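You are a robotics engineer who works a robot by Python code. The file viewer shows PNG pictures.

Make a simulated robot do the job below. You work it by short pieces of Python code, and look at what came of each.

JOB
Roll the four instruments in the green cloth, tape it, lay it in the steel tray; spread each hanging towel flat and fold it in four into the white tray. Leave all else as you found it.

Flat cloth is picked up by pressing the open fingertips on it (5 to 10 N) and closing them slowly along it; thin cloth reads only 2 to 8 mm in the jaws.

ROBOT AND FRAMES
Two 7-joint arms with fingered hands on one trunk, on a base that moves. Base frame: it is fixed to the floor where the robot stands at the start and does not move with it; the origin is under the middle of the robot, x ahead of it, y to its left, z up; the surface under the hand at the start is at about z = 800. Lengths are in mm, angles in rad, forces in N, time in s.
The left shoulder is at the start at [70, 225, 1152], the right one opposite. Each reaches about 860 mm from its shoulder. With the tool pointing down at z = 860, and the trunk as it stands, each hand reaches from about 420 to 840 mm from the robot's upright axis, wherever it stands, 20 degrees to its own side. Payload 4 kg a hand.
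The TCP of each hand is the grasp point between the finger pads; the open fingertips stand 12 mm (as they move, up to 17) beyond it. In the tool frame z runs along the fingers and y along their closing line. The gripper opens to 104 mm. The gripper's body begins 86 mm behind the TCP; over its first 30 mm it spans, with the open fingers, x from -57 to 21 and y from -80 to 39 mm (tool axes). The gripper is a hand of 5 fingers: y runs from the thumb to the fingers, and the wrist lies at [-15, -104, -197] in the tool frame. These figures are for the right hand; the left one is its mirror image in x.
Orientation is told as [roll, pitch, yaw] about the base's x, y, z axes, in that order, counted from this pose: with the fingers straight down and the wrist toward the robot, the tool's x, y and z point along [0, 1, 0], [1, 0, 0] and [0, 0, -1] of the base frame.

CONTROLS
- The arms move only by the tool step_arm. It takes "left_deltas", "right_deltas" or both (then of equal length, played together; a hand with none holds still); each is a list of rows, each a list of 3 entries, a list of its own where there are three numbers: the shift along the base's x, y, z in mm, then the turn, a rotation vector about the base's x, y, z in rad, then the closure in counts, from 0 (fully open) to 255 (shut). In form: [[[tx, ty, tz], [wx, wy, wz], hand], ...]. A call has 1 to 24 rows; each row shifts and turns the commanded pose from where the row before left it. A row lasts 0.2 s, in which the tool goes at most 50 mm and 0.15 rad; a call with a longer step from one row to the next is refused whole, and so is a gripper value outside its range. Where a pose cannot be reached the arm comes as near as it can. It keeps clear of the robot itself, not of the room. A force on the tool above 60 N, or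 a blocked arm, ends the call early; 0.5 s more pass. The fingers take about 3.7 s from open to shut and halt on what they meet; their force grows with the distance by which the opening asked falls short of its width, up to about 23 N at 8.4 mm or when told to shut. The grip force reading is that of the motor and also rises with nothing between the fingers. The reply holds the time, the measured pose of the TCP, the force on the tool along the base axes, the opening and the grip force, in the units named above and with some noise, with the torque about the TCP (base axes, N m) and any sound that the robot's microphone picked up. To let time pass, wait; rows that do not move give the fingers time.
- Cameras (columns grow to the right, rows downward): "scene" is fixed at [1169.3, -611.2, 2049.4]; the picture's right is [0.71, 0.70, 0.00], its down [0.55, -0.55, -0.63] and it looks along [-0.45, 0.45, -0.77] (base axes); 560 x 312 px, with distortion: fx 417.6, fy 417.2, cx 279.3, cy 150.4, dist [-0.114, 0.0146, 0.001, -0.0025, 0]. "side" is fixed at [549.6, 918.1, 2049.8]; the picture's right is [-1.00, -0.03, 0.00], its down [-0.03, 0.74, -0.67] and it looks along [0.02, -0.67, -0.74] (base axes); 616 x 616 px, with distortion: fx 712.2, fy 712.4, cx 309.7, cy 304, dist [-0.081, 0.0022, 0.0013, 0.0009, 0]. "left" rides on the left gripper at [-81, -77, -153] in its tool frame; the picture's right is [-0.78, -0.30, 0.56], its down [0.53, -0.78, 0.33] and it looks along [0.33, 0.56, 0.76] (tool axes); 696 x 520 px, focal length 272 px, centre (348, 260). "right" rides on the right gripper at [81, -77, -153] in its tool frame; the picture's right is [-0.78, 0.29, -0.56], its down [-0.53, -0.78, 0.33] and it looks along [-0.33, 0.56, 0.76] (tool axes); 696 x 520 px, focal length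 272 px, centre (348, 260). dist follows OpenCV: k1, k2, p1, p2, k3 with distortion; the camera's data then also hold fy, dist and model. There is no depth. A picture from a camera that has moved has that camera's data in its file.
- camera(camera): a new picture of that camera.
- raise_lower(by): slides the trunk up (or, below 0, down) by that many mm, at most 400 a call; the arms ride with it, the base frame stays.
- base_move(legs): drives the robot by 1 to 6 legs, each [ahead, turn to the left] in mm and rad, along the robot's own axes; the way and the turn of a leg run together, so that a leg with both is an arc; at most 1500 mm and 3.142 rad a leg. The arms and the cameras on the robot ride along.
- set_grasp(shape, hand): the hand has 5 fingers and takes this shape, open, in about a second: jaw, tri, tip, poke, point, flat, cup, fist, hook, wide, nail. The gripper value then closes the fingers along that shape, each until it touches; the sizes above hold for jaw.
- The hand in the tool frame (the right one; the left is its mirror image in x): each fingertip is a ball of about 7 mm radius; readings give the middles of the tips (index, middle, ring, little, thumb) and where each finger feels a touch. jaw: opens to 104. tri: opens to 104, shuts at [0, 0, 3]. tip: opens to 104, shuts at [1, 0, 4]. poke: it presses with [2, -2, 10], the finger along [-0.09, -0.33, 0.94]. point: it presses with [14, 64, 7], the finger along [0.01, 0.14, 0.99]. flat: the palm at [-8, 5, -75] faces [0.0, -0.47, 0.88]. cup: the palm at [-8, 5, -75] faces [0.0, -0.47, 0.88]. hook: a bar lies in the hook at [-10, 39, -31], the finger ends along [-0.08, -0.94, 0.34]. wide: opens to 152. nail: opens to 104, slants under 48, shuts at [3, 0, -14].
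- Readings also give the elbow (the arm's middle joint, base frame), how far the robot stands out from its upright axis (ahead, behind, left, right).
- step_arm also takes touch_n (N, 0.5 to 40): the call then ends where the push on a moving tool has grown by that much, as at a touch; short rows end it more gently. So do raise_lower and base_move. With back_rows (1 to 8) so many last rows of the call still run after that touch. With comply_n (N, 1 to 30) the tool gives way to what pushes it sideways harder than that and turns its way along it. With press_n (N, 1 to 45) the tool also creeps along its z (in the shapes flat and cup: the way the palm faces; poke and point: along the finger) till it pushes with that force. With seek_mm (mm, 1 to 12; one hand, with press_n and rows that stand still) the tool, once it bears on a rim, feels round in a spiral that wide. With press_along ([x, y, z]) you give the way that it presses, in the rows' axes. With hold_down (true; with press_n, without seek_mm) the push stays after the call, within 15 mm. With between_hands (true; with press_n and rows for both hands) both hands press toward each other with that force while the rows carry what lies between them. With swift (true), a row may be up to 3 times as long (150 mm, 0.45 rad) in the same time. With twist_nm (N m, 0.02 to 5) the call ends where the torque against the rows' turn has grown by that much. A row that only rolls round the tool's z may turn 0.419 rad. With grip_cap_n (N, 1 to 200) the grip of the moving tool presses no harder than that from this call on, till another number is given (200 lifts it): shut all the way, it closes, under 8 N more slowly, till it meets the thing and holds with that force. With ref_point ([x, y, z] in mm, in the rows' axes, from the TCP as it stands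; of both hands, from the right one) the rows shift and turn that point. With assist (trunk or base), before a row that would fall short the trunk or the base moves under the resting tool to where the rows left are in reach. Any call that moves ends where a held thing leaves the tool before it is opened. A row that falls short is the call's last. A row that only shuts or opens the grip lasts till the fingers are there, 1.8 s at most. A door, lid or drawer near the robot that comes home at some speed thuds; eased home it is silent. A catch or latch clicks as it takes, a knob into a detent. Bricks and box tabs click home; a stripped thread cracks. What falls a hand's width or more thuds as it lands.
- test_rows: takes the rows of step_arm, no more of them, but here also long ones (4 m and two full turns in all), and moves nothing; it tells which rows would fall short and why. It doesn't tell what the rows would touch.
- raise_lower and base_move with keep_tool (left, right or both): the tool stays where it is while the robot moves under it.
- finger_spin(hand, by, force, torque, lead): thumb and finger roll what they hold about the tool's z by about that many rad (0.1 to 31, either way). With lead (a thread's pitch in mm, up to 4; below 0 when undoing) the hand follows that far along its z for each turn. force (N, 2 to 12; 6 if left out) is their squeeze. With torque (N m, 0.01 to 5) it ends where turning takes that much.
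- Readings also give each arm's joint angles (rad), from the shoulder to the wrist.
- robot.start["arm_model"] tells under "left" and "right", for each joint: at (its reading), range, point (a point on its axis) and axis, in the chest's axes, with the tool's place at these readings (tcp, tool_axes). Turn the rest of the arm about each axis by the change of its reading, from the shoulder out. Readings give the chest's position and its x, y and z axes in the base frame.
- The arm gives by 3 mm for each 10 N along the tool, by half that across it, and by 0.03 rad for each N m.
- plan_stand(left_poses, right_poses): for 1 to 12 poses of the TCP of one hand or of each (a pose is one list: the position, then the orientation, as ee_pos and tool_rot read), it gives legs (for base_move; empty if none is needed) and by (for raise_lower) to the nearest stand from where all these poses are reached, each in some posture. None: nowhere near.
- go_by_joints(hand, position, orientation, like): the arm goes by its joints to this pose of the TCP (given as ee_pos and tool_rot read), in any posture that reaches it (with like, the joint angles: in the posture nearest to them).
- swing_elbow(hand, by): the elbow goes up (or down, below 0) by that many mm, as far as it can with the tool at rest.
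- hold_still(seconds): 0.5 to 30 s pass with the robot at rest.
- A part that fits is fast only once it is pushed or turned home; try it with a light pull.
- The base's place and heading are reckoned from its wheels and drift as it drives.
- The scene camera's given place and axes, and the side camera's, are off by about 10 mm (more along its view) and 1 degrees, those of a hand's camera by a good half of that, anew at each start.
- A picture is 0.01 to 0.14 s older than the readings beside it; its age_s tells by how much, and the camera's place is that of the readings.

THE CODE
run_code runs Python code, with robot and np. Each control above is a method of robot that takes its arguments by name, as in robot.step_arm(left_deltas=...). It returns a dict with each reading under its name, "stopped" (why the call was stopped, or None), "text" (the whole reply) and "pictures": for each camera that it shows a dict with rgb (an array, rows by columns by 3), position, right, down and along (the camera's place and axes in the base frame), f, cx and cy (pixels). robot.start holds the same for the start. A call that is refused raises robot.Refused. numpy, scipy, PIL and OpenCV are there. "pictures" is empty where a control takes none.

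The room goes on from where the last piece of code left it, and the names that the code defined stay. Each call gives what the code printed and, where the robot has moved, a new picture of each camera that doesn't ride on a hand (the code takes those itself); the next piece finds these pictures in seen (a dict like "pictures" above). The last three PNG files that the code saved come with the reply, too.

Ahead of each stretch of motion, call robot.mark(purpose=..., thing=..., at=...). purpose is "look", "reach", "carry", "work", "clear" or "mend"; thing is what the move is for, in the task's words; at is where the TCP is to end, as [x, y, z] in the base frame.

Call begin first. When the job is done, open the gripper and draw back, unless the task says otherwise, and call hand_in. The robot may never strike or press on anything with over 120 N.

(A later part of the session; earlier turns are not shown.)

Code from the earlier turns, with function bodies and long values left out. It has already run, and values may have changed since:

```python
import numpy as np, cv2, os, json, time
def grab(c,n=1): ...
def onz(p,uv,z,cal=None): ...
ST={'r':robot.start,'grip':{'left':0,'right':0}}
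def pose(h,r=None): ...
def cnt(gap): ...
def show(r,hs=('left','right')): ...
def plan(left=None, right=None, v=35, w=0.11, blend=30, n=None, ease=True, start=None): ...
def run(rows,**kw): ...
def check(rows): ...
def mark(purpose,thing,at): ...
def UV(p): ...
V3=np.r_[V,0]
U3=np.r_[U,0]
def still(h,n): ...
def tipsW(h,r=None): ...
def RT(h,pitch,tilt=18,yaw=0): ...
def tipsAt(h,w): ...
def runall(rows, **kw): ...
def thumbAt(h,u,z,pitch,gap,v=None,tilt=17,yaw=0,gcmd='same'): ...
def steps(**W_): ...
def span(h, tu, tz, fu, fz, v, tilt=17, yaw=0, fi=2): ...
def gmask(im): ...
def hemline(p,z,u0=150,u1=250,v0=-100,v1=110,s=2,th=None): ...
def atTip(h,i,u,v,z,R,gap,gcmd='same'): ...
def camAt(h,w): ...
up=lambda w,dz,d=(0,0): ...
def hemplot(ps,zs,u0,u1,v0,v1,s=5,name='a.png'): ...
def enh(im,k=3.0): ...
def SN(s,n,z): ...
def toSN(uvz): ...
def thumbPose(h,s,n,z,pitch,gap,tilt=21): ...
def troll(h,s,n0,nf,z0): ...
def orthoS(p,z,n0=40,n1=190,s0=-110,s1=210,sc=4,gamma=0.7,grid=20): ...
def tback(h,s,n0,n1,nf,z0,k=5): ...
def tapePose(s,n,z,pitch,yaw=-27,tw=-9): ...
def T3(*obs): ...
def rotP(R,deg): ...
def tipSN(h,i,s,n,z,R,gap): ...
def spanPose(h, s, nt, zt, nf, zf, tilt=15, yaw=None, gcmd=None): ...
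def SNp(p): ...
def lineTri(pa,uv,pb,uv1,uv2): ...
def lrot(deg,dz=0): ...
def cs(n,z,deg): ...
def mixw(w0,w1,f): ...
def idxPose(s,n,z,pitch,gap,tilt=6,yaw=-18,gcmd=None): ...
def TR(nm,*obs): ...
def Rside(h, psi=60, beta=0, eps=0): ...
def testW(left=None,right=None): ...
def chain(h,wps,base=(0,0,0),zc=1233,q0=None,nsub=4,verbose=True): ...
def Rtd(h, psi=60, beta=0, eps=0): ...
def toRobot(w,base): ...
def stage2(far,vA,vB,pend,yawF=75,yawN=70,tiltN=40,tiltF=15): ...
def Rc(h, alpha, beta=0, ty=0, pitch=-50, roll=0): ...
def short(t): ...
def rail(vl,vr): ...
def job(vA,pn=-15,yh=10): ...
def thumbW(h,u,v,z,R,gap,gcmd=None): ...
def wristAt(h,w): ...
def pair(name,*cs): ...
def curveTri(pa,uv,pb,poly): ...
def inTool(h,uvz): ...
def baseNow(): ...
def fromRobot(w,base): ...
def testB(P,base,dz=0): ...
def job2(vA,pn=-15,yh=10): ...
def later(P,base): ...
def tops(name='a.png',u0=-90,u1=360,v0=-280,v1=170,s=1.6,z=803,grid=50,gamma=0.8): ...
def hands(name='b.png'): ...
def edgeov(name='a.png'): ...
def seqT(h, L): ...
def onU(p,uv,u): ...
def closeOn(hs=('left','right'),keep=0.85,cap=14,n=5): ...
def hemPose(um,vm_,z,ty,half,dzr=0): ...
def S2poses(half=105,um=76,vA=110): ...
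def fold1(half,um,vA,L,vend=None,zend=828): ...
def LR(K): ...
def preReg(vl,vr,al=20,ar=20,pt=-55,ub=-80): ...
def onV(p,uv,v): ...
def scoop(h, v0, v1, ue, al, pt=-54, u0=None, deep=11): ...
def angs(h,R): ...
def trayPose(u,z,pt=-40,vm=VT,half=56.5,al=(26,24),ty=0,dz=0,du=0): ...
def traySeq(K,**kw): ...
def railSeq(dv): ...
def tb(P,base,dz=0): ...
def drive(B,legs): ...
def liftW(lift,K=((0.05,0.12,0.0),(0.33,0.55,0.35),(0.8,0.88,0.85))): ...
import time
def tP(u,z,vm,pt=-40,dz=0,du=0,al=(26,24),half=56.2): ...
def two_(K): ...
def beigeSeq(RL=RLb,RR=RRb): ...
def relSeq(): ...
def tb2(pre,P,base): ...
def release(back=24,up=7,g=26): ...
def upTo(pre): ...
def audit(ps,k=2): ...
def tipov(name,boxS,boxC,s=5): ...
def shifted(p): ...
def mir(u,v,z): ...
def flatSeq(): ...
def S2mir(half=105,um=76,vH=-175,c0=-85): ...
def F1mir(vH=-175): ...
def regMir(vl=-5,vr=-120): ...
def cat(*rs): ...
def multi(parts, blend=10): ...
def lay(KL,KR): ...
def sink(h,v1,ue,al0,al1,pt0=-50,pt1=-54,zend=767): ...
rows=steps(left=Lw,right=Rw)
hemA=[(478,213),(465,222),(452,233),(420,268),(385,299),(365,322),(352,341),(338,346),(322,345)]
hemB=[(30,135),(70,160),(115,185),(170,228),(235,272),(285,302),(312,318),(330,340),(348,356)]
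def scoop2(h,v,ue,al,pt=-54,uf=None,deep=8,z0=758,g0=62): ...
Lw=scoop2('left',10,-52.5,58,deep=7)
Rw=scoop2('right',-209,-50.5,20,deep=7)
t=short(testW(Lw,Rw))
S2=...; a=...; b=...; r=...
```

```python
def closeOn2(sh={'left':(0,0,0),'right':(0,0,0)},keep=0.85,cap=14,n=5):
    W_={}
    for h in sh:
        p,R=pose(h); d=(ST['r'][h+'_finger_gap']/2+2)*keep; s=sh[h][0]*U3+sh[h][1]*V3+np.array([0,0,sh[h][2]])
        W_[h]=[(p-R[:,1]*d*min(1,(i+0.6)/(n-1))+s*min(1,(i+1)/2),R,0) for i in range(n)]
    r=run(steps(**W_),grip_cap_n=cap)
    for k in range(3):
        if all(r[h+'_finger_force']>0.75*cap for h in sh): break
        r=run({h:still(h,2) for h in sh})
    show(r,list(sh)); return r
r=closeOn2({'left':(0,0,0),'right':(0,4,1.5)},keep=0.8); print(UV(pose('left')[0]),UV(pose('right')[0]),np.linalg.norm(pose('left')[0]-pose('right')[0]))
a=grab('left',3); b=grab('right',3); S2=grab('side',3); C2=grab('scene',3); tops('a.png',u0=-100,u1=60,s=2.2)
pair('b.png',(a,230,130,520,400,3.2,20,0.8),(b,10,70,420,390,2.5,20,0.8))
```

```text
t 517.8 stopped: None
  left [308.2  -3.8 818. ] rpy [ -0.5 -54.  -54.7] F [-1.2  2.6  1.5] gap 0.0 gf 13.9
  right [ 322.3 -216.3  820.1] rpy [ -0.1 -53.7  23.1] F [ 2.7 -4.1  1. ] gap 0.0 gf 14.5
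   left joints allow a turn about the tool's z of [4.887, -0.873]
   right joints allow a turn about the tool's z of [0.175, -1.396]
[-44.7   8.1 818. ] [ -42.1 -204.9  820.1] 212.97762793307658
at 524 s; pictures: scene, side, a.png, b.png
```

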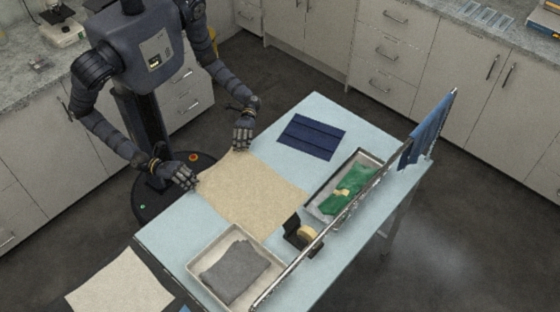

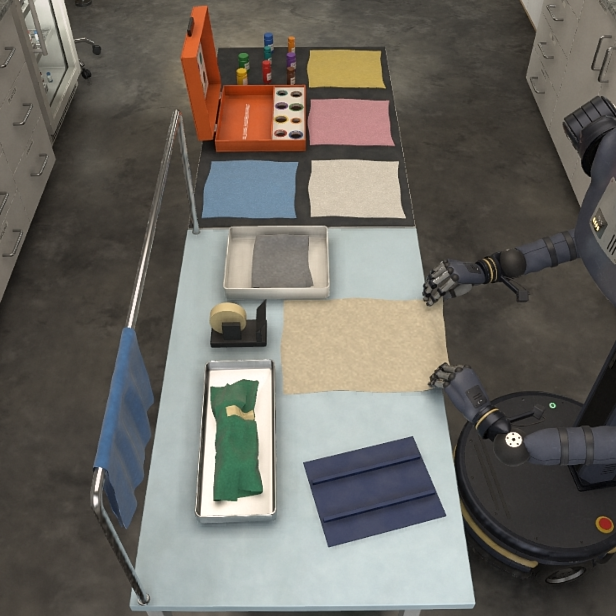

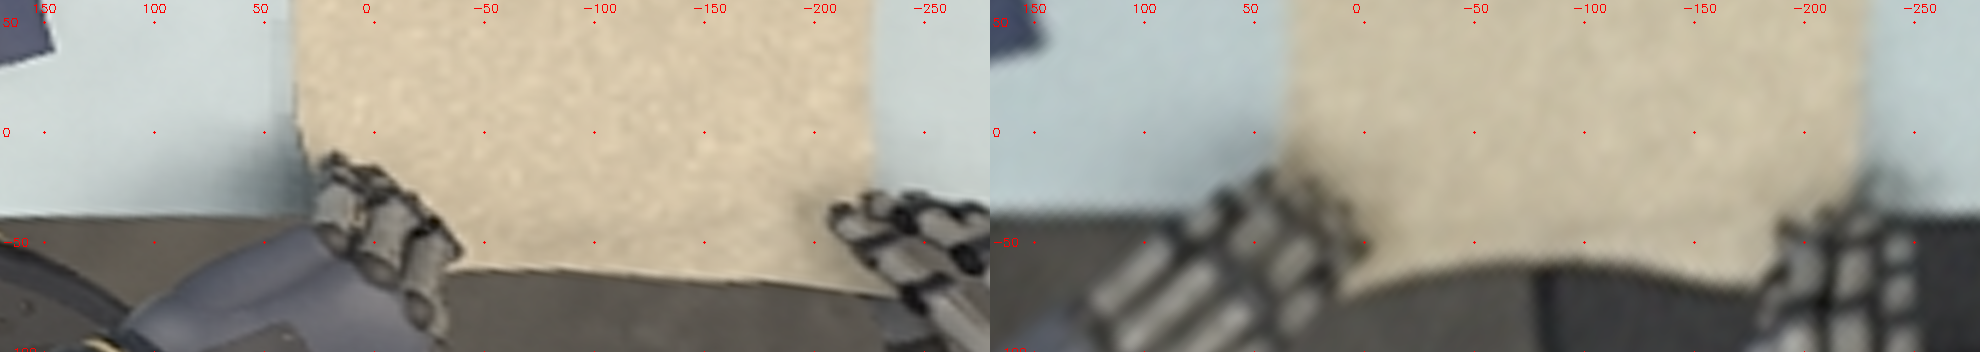

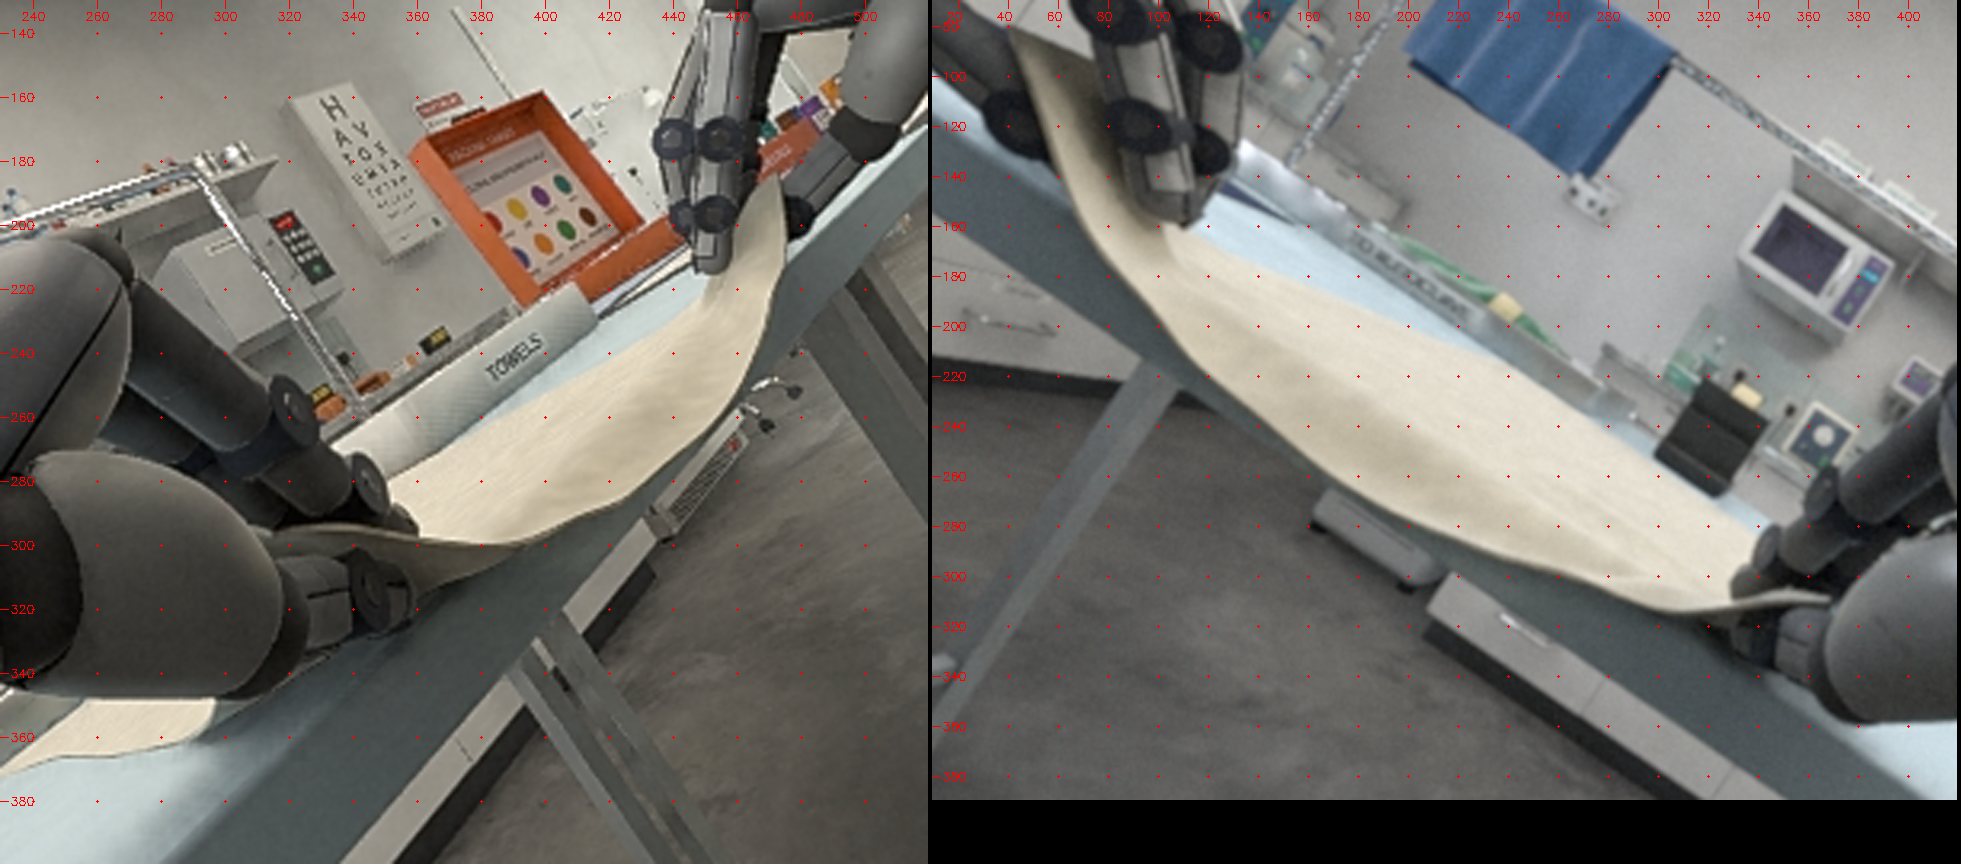

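```python
Lw,Rw=S2mir(half=105.5,um=70,vH=-175,c0=-98)
rows,ps=plan(Lw,Rw,v=24,w=0.1,blend=40); t=short(check(rows)); print(len(rows['left']),t); audit(ps,3)
F=F1mir(); G=regMir(); print(short(testW(Lw+F[0]+G[0],Rw+F[1]+G[1])))
```

```text
22 OK
0 L [-45.   8. 818.] cam [-202.  109.  846.] R [ -42. -205.  820.] cam [-228. -186.  849.] camsep 297
3 L [-20.   7. 865.] cam [-178.  103.  908.] R [  -5. -204.  866.] cam [-189. -194.  910.] camsep 298
6 L [  2.   2. 921.] cam [-154.   90.  982.] R [  39. -203.  921.] cam [-140. -207.  981.] camsep 298
9 L [  5. -16. 976.] cam [-152.   54. 1056.] R [  83. -206.  976.] cam [ -90. -241. 1046.] camsep 302
12 L [   2.  -39. 1030.] cam [-151.   12. 1129.] R [ 124. -207. 1033.] cam [ -35. -272. 1114.] camsep 307
15 L [ -13.  -77. 1087.] cam [-159.  -48. 1204.] R [ 148. -197. 1087.] cam [  11. -292. 1176.] camsep 299
18 L [ -28. -119. 1141.] cam [-163. -112. 1274.] R [ 167. -186. 1140.] cam [  57. -305. 1238.] camsep 295
21 L [ -35. -168. 1184.] cam [-164. -182. 1322.] R [ 175. -176. 1184.] cam [  81. -307. 1283.] camsep 277
OK
at 527 s; pictures: scene, side
```

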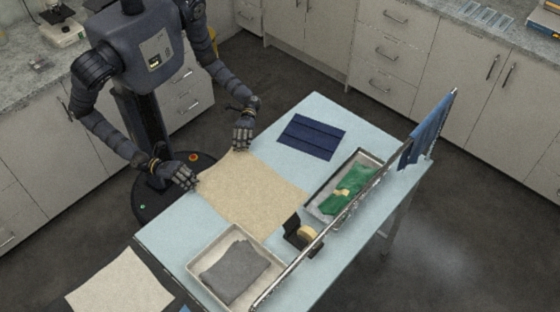

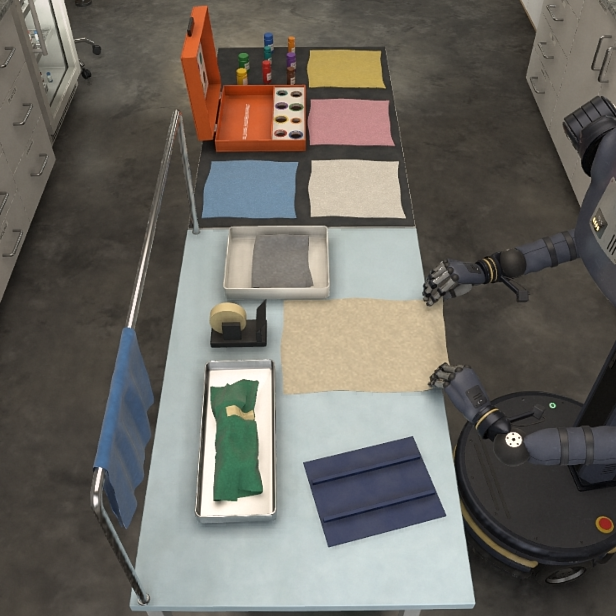

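```python
Lw[-1]=(Lw[-1][0]-np.array([0,0,8.]),Lw[-1][1]); Rw[-1]=(Rw[-1][0]-np.array([0,0,8.]),Rw[-1][1])
rows,ps=plan(Lw,Rw,v=24,w=0.1,blend=40); t=short(check(rows)); print(t)
if t=='OK':
    mark('work','beige towel',Rw[-1][0])
    r=runall(rows); show(r); time.sleep(2.3); print(r['left_joint angles'],r['right_joint angles'])
    S2=grab('side',1); C2=grab('scene',1); time.sleep(0.3); S3=grab('side',1); C3=grab('scene',1)
    a=grab('left',1); b=grab('right',1); hands('b.png')
    pair('a.png',(S2,310,160,500,340,4.5,10,0.8),(C2,160,60,290,230,5,10,0.8))
```

```text
OK
t 536.2 stopped: None
  left [ 327.2 -187.  1181.4] rpy [-15.  -17.   -6.9] F [ 2.8  2.7 -0.7] gap 0.0 gf 13.9
  right [ 537.8 -175.1 1181.5] rpy [  5.1 -30.3  82.9] F [ 1.4 -0.8  0.7] gap 0.0 gf 13.7
   left joints allow a turn about the tool's z of [4.363, -1.396]
   right joints allow a turn about the tool's z of [0.698, -1.396]
[1.194, -0.134, -0.997, 2.154, 0.45, -1.972, 1.262] [2.128, 0.836, -2.286, 1.37, 0.066, 0.942, 1.707]
at 542 s; pictures: scene, side, b.png, a.png
```

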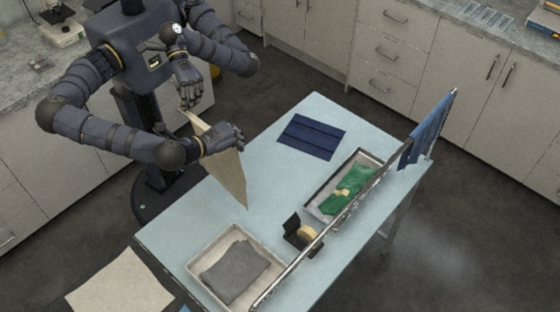

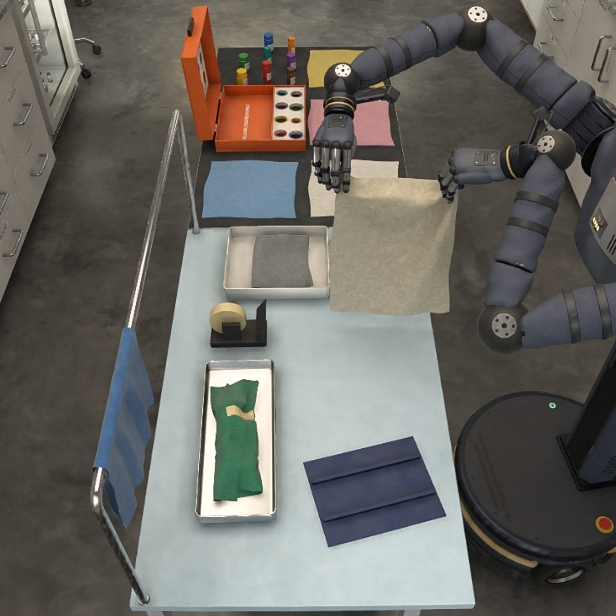

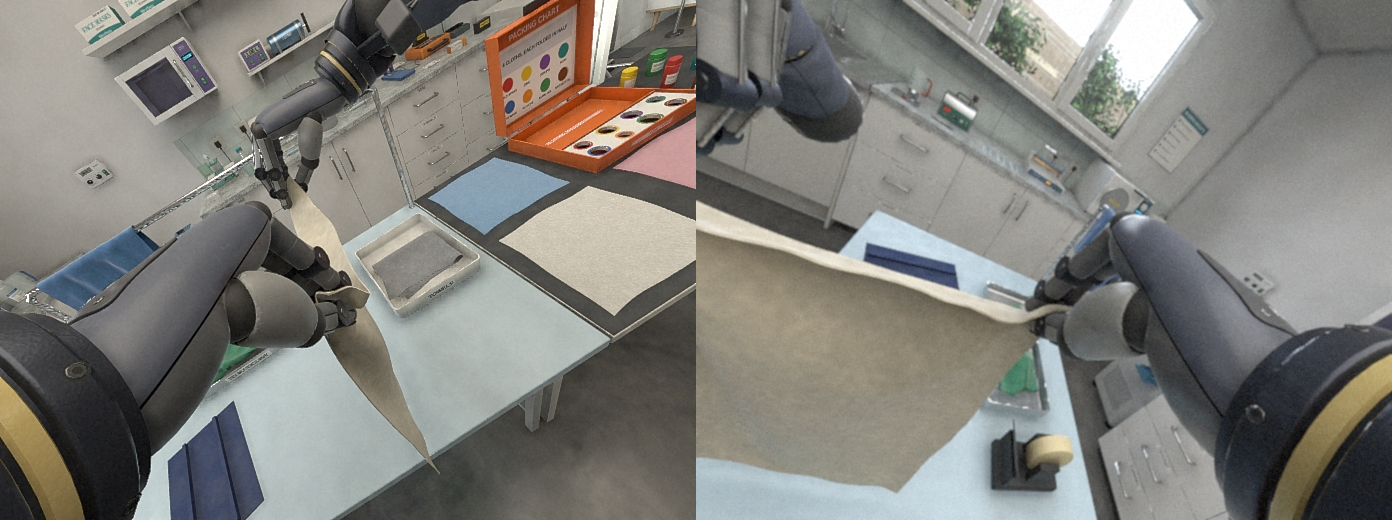

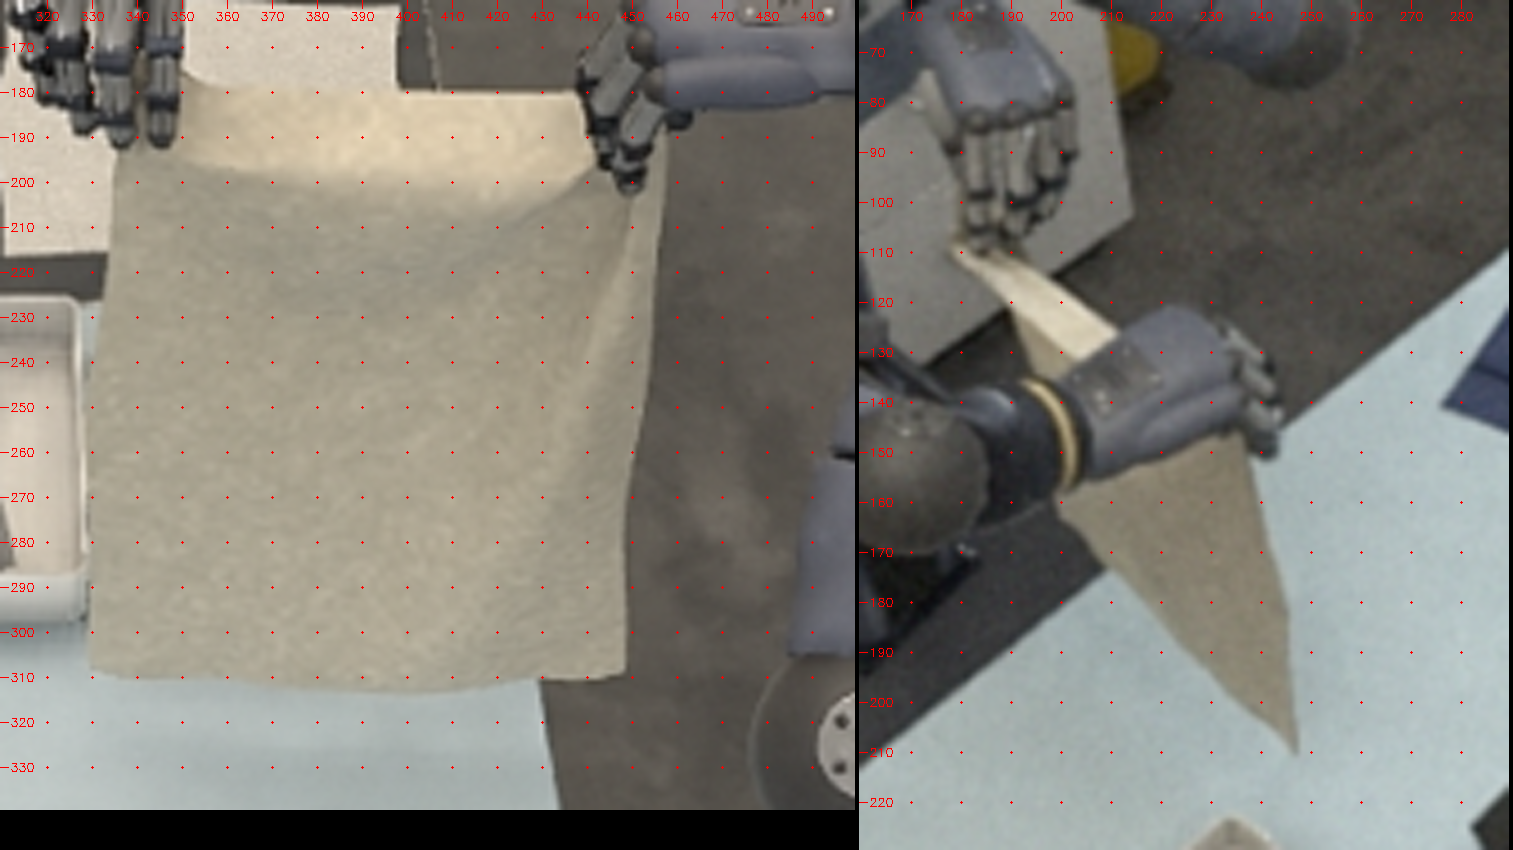

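```python
TR('far',(S2,(329,308)),(C2,(247,211)))
TR('far',(S2,(329,308)),(C2,(247,211)),(b,(202,491)))
TR('near',(S2,(448.5,309)),(C2,(199,162)))
TR('near',(S2,(448.5,309)),(C2,(199,162)),(a,(440,474)))
for uv in [(350,310.5),(380,313),(410,313.5),(435,310.5)]:
    print(curveTri(S2,uv,C2,[(199,162),(210,175),(222,188),(235,200),(247,211)]) if False else [UV(onz(S2,[uv],z))[0].round(0) for z in (828,835)])
print(UV(np.array(ST['r']['left_elbow'])),UV(np.array(ST['r']['right_elbow'])))
```

```text
far [ 197.6 -173.5  834.1] [-0.   0.  -0.1 -0. ]
far [ 195.  -169.2  836.2] [ 1.2  0.8  0.3 -1.6  0.8  0.8]
near [ -70.5 -151.1  853.5] [ 0.1 -0.1  0.2  0.1]
near [ -76.  -151.8  848.8] [ 2.2  1.1 -0.8  0.2 -0.2 -1.1]
[array([ 149., -171.,  828.]), array([ 150., -165.,  835.])]
[array([  81., -163.,  828.]), array([  82., -157.,  835.])]
[array([  13., -161.,  828.]), array([  14., -154.,  835.])]
[array([ -45., -169.,  828.]), array([ -44., -163.,  835.])]
[ -90.2  133.5 1126. ] [-103.4 -498.7 1347. ]
at 542 s; pictures: none, as the robot has not moved
```

```python
rl,rr=(-17,15,-10),(-30,5,80)
K1a=[((-36,-183,1154),(175.5,-166,1166),rl,rr),((-36,-181,1135),(175.5,-163,1149),rl,rr),((-36,-161,1127),(175.5,-147,1141),rl,rr),((-36,-115,1098),(175.5,-109,1112),(-17,15,-8),rr)]
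K1b=[((-35.5,45,942),(176,47,955),(-20,15,0),(-25,3,72))]
rows,ps=multi([LR(K1a)+(11,),LR(K1b)+(21,)])
for h in rows:
    x=rows[h].pop(); rows[h]+=[[[c*f for c in x[0]],[c*f for c in x[1]],x[2]] for f in (0.65,0.35)]
t=short(check(rows)); print(len(rows['left']),t)
if t=='OK':
    r=runall(rows); show(r); print(r['left_joint angles'],r['right_joint angles'],UV(np.array(r['left_elbow'])),UV(np.array(r['right_elbow'])))
    a=grab('left',2); b=grab('right',2); hands('b.png')
    S2=grab('side',3); C2=grab('scene',3); tops('a.png',u0=-100,u1=260,v0=-230,v1=130,s=2)
```

```text
24 OK
t 549.9 stopped: None
  left [315.8  33.8 942.1] rpy [-14.6 -19.9   3.1] F [-0.9  0.5  1.5] gap 0.0 gf 14.0
  right [526.9  47.4 954.3] rpy [  2.6 -25.   75.5] F [1.6 0.5 2.1] gap 0.0 gf 14.1
   left joints allow a turn about the tool's z of [5.76, -0.873]
   right joints allow a turn about the tool's z of [3.316, -1.222]
[0.887, 0.874, -1.546, 2.438, -0.079, -1.243, 1.632] [1.574, 0.386, -2.061, 1.311, 0.007, 0.241, 1.623] [-261.3  413.2 1092. ] [ -13.6 -357.4 1227. ]
at 550 s; pictures: scene, side, b.png, a.png
```

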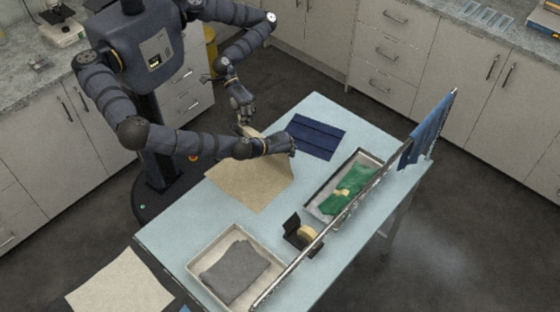

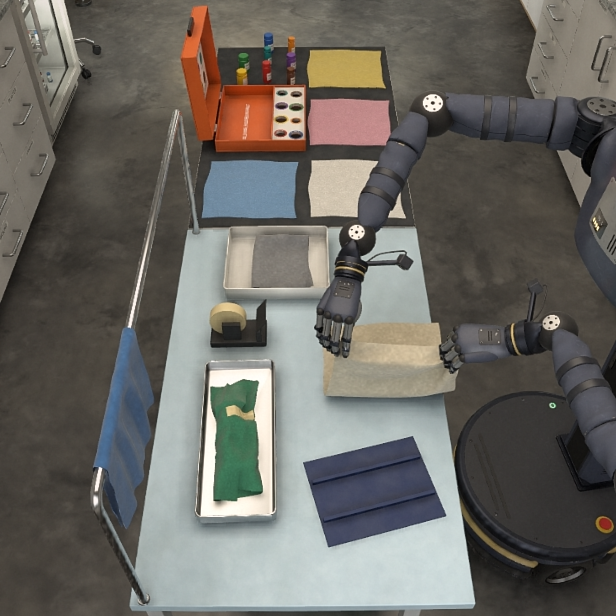

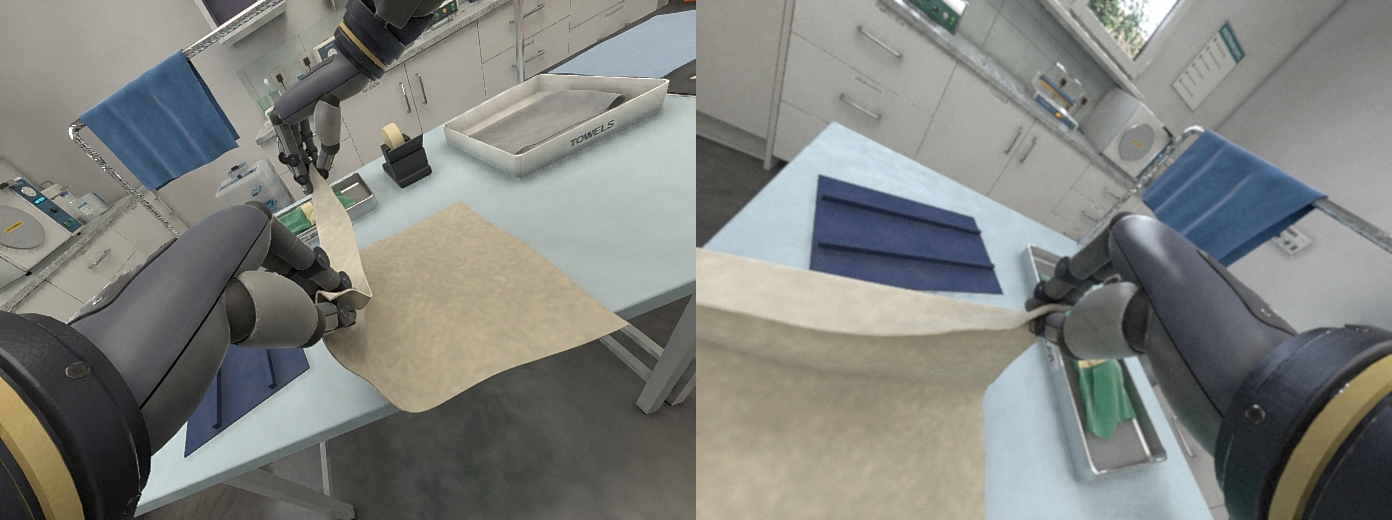

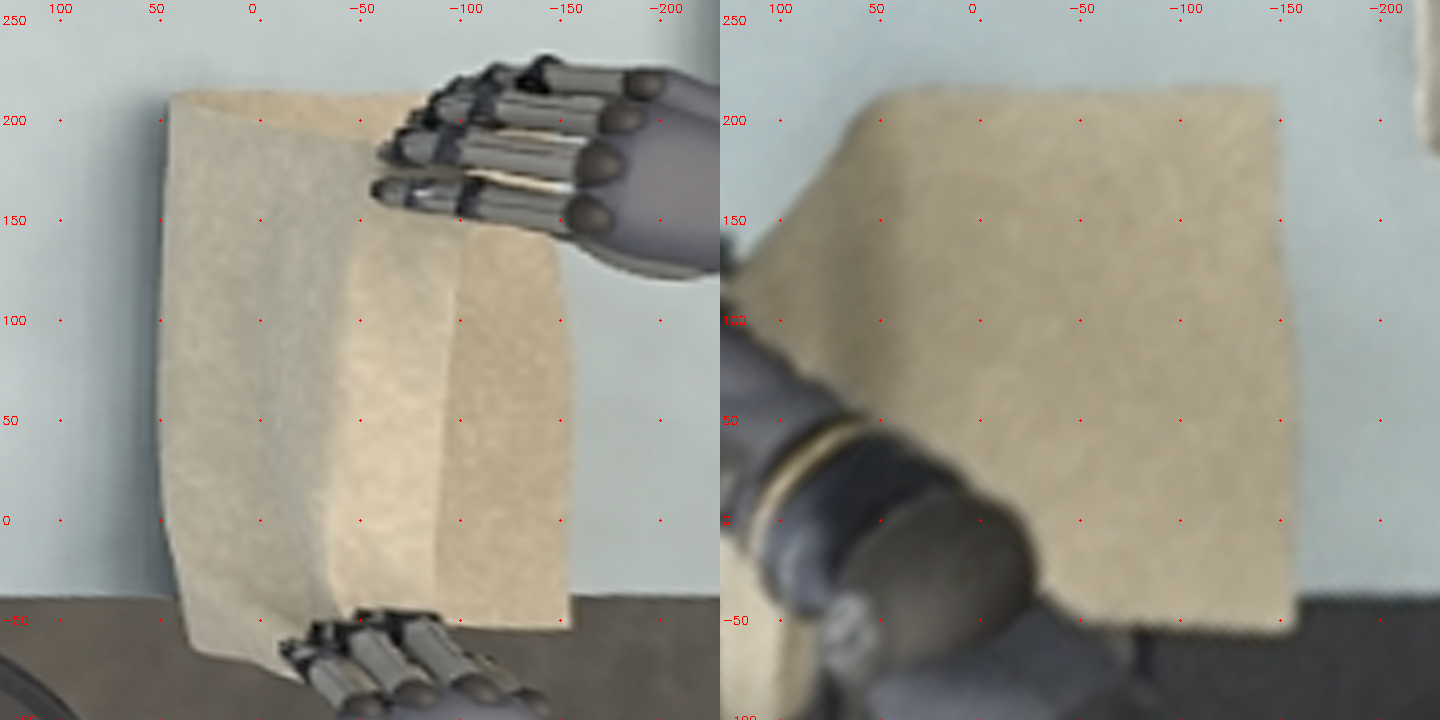

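```python
K2_=[((-31,-30,912),(181,-28,918),(-30,10,-2),(-32,5,75)),((-28,-108,850),(183,-100,850),(-42,6,-4),(-36,8,76)),((-28,-127,828),(183,-118,827),(-46,5,-4),(-38,8,76))]
Lw,Rw=LR(K2_)
rows,ps=plan(Lw,Rw,v=16,blend=25); t=short(check(rows)); print(len(rows['left']),t)
if t=='OK':
    r=runall(rows); show(r); print(r['left_joint angles'],r['right_joint angles']); print(tipsW('left').round(0),tipsW('right').round(0))
    a=grab('left',2); b=grab('right',2); hands('b.png')
    S2=grab('side',3); C2=grab('scene',3); tops('a.png',u0=-100,u1=260,v0=-230,v1=130,s=2)
```

```text
15 OK
t 553.5 stopped: None
  left [ 331.6 -137.9  828.5] rpy [ -5.  -46.   -1.2] F [-3.4  1.5  0.9] gap 0.0 gf 13.6
  right [ 541.9 -116.1  827.5] rpy [  8.2 -37.8  79. ] F [1.5 0.8 2.6] gap 0.0 gf 14.4
   left joints allow a turn about the tool's z of [2.443, -1.222]
   right joints allow a turn about the tool's z of [3.84, -0.349]
[0.592, 0.204, -1.833, 1.728, -0.942, -1.459, 1.798] [1.063, 0.548, -1.716, 0.801, 0.054, 0.96, 1.138]
[[ -24. -133.  829.]
 [ -21. -118.  827.]
 [ -25. -100.  827.]
 [ -30.  -83.  835.]
 [ -29. -125.  823.]] [[ 177. -112.  826.]
 [ 194. -112.  825.]
 [ 210. -123.  823.]
 [ 224. -129.  834.]
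 [ 183. -120.  822.]]
at 553 s; pictures: scene, side, b.png, a.png
```

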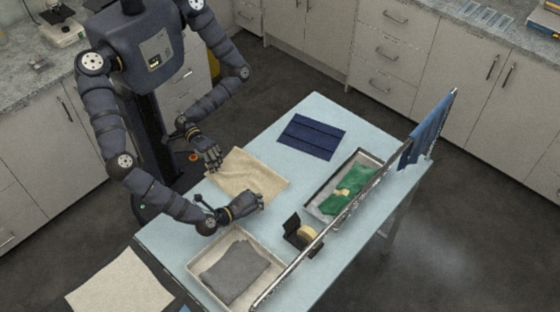

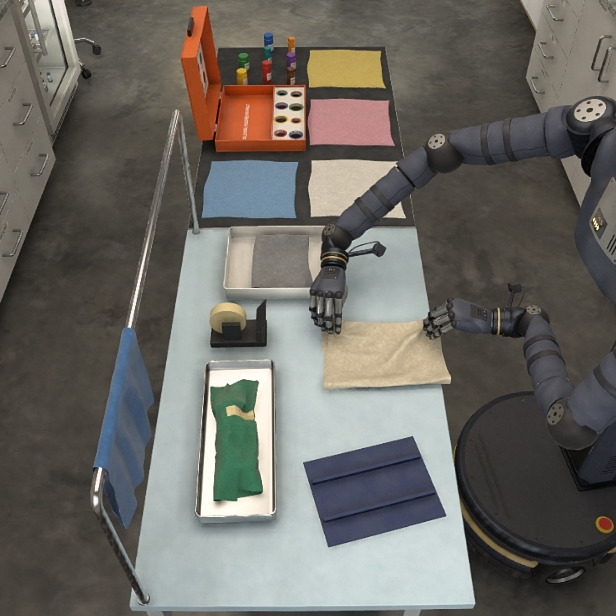

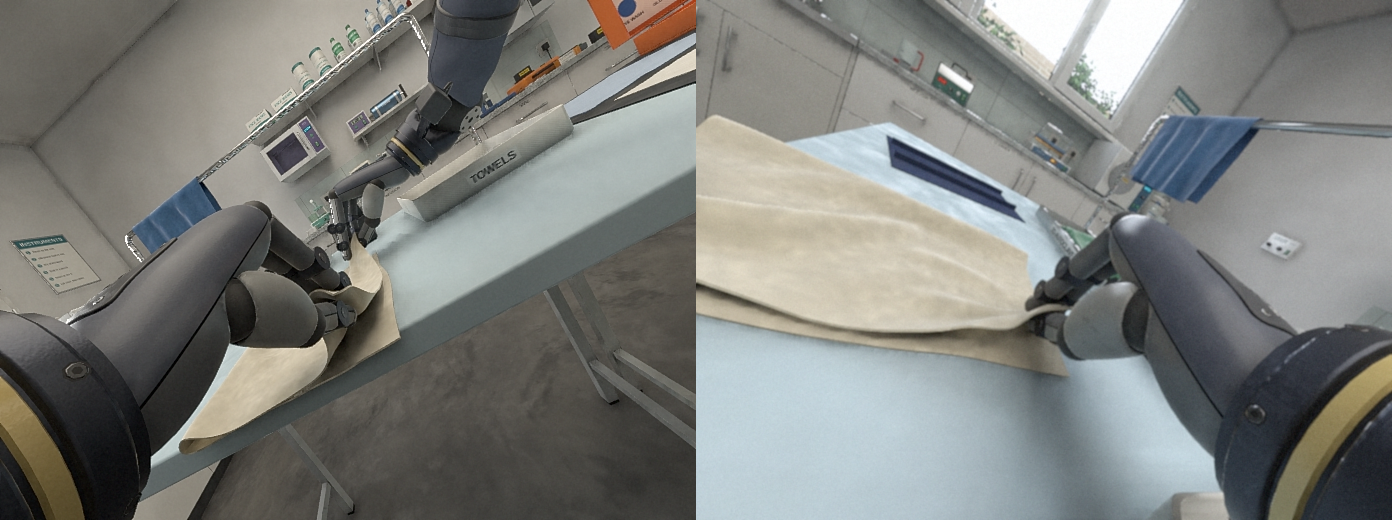

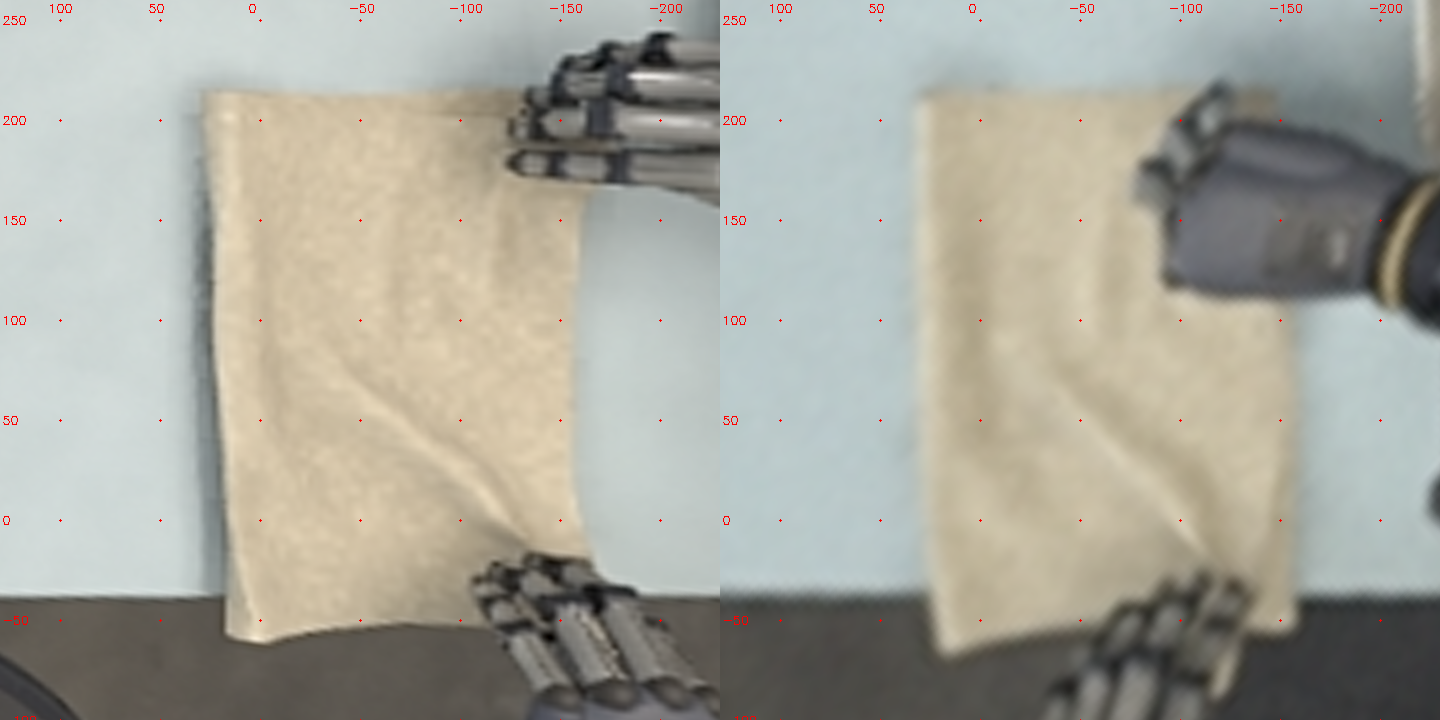

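```python
def slideOut(h,d,g=26,up=7,n2=(0.22,0.55,0.85,1.0)):
    p,R=pose(h); y=R[:,1]; L=[]; dv=d[0]*U3+d[1]*V3
    for f in (0.1,0.35,0.6,0.85,1.0): L.append((p+np.array([0,0,1.])*(y[2]*g/2-3)*f+dv*0.08*f,R,g))
    q=L[-1][0]
    for f in n2: L.append((q+dv*0.92*f+np.array([0,0,up*f*f]),R,g))
    return L
Lw=slideOut('left',(-36,-12),up=0); Rw=slideOut('right',(-4,-34),up=8)
t=short(testW(Lw,Rw)); print(t,tipsAt('left',Lw[-1])[4],tipsAt('right',Rw[-1])[4])
if t=='OK':
    mark('clear','beige towel',Rw[-1][0])
    r=runall(steps(left=Lw,right=Rw)); show(r); print(tipsW('left').round(0),tipsW('right').round(0))
    a=grab('left',2); b=grab('right',2)
    pair('b.png',(a,150,170,470,470,2.8,20,0.8),(b,130,170,450,470,2.8,20,0.8))
    S2=grab('side',3); C2=grab('scene',3); tops('a.png',u0=-100,u1=260,v0=-230,v1=130,s=2)
```

```text
OK [ -77.  -138.4  817.7] [ 174.6 -164.9  825.2]
t 556.3 stopped: None
  left [ 296.9 -151.9  835. ] rpy [ -4.9 -46.   -1.2] F [-1.8  0.8  0.5] gap 25.8 gf 0.1
  right [ 540.2 -151.4  840.5] rpy [  8.2 -37.8  79. ] F [-0.3  0.2  2.4] gap 26.6 gf 0.1
   left joints allow a turn about the tool's z of [2.443, -1.047]
   right joints allow a turn about the tool's z of [4.014, -0.524]
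[[ -48. -146.  846.]
 [ -46. -130.  845.]
 [ -45. -113.  847.]
 [ -51.  -97.  857.]
 [ -78. -138.  817.]] [[ 176. -133.  850.]
 [ 194. -135.  848.]
 [ 210. -140.  850.]
 [ 224. -149.  858.]
 [ 176. -166.  825.]]
at 556 s; pictures: scene, side, b.png, a.png
```

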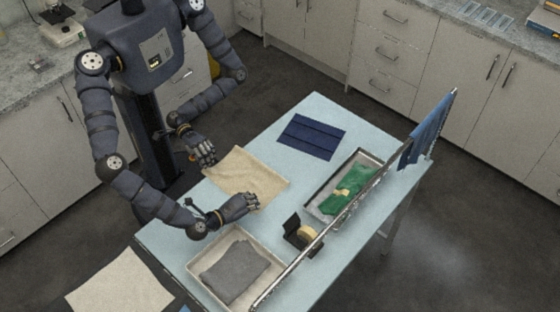

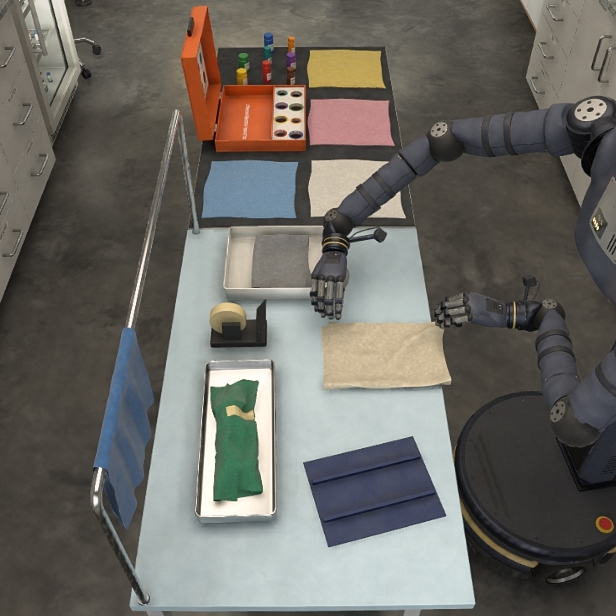

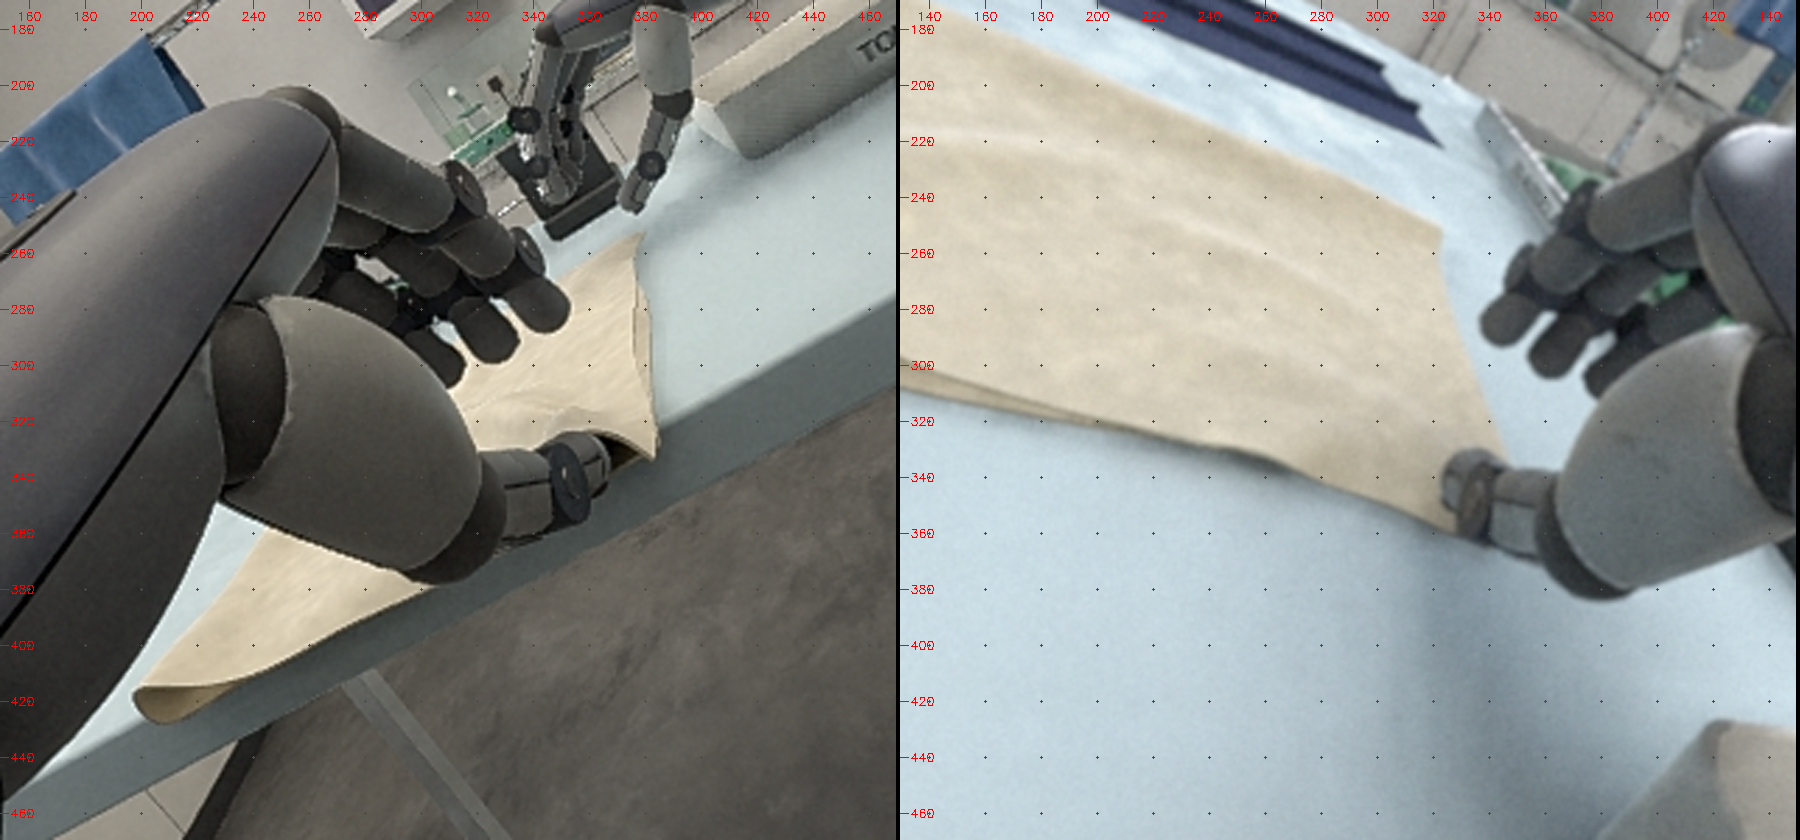

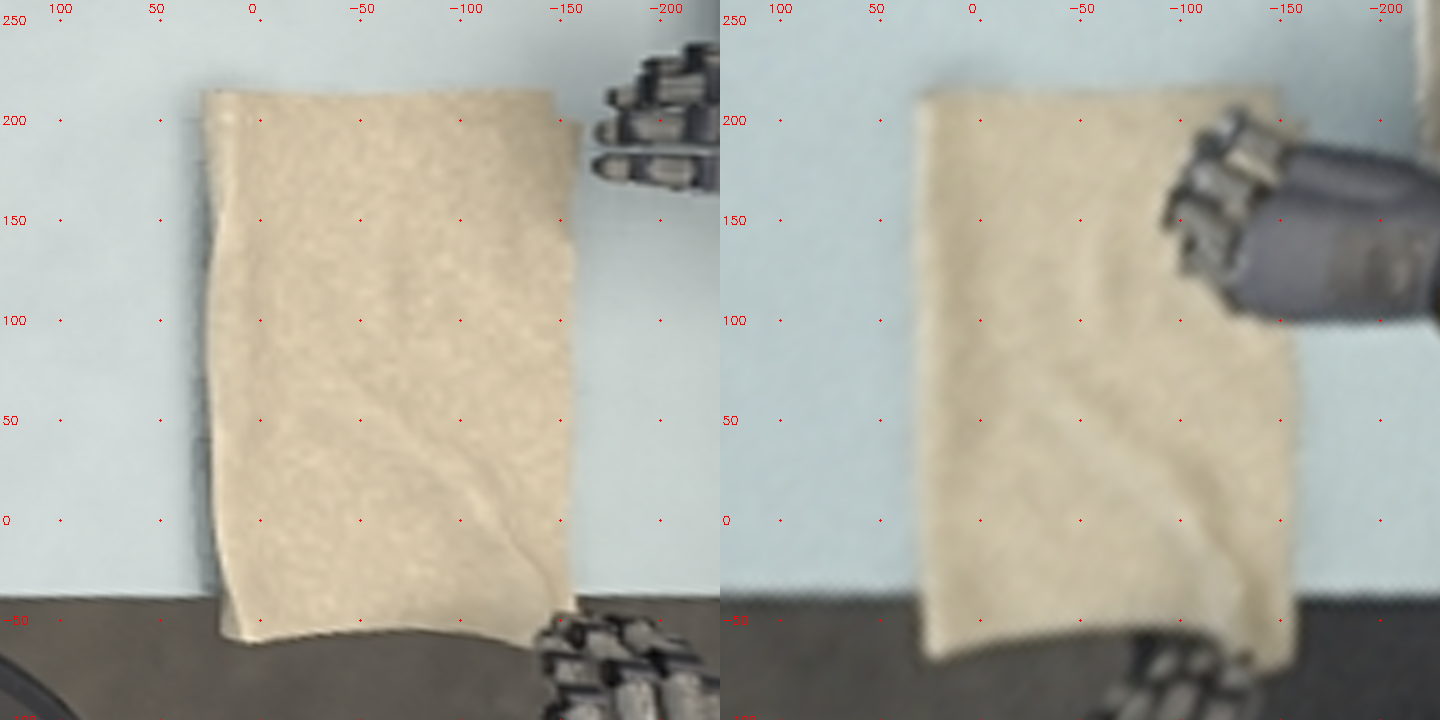

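```python
Rw=[thumbW('right',120,-196,852,RT('right',-42,6,60),40,50),thumbW('right',-48,-192,848,Rc('right',38,0,0,-49),56,56),thumbW('right',-88,-150,800,Rc('right',30,0,0,-54),56,56),thumbW('right',-80,-130,772,Rc('right',26,0,0,-54),56,56)]
Lw=[thumbW('left',-96,-124,816,RT('left',-49,3,-8),36,50),thumbW('left',-96,-22,800,Rc('left',19,0,0,-54),56,56),thumbW('left',-90,-6,780,Rc('left',23,0,0,-54),56,56),thumbW('left',-78,-5,772,Rc('left',24,0,0,-54),56,56)]
rows,ps=plan(Lw,Rw,v=30,w=0.12,blend=25); t=short(check(rows)); print(len(rows['left']),t); audit(ps,1)
```

```text
13 OK
0 L [ -64. -139.  835.] cam [-237. -194.  890.] R [ 179. -152.  840.] cam [  83. -294.  922.] camsep 337
1 L [ -67. -137.  836.] cam [-241. -190.  889.] R [ 169. -158.  847.] cam [  64. -294.  926.] camsep 324
2 L [ -74. -131.  836.] cam [-249. -183.  886.] R [ 151. -168.  859.] cam [  29. -293.  933.] camsep 304
3 L [ -78. -123.  837.] cam [-256. -172.  882.] R [ 131. -176.  869.] cam [  -5. -289.  938.] camsep 282
4 L [ -80. -110.  836.] cam [-260. -154.  879.] R [ 104. -180.  874.] cam [ -43. -280.  938.] camsep 258
5 L [-80. -93. 835.] cam [-261. -133.  874.] R [  76. -180.  874.] cam [ -81. -268.  934.] camsep 233
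6 L [-80. -75. 834.] cam [-262. -110.  870.] R [  47. -179.  875.] cam [-118. -255.  930.] camsep 213
7 L [-79. -58. 833.] cam [-263.  -88.  866.] R [  18. -179.  876.] cam [-154. -242.  926.] camsep 198
8 L [-79. -41. 831.] cam [-264.  -66.  861.] R [ -11. -179.  876.] cam [-188. -227.  922.] camsep 188
9 L [-77. -28. 827.] cam [-264.  -47.  854.] R [ -37. -172.  868.] cam [-219. -206.  908.] camsep 174
10 L [-75. -20. 819.] cam [-262.  -34.  847.] R [ -54. -157.  851.] cam [-239. -182.  885.] camsep 154
11 L [-72. -15. 812.] cam [-259.  -23.  840.] R [ -67. -141.  831.] cam [-254. -155.  858.] camsep 133
12 L [-65. -13. 806.] cam [-252.  -19.  833.] R [ -66. -128.  812.] cam [-253. -134.  840.] camsep 115
13 L [-61. -13. 803.] cam [-248.  -18.  831.] R [ -63. -122.  803.] cam [-251. -123.  831.] camsep 105
at 556 s; pictures: scene, side
```

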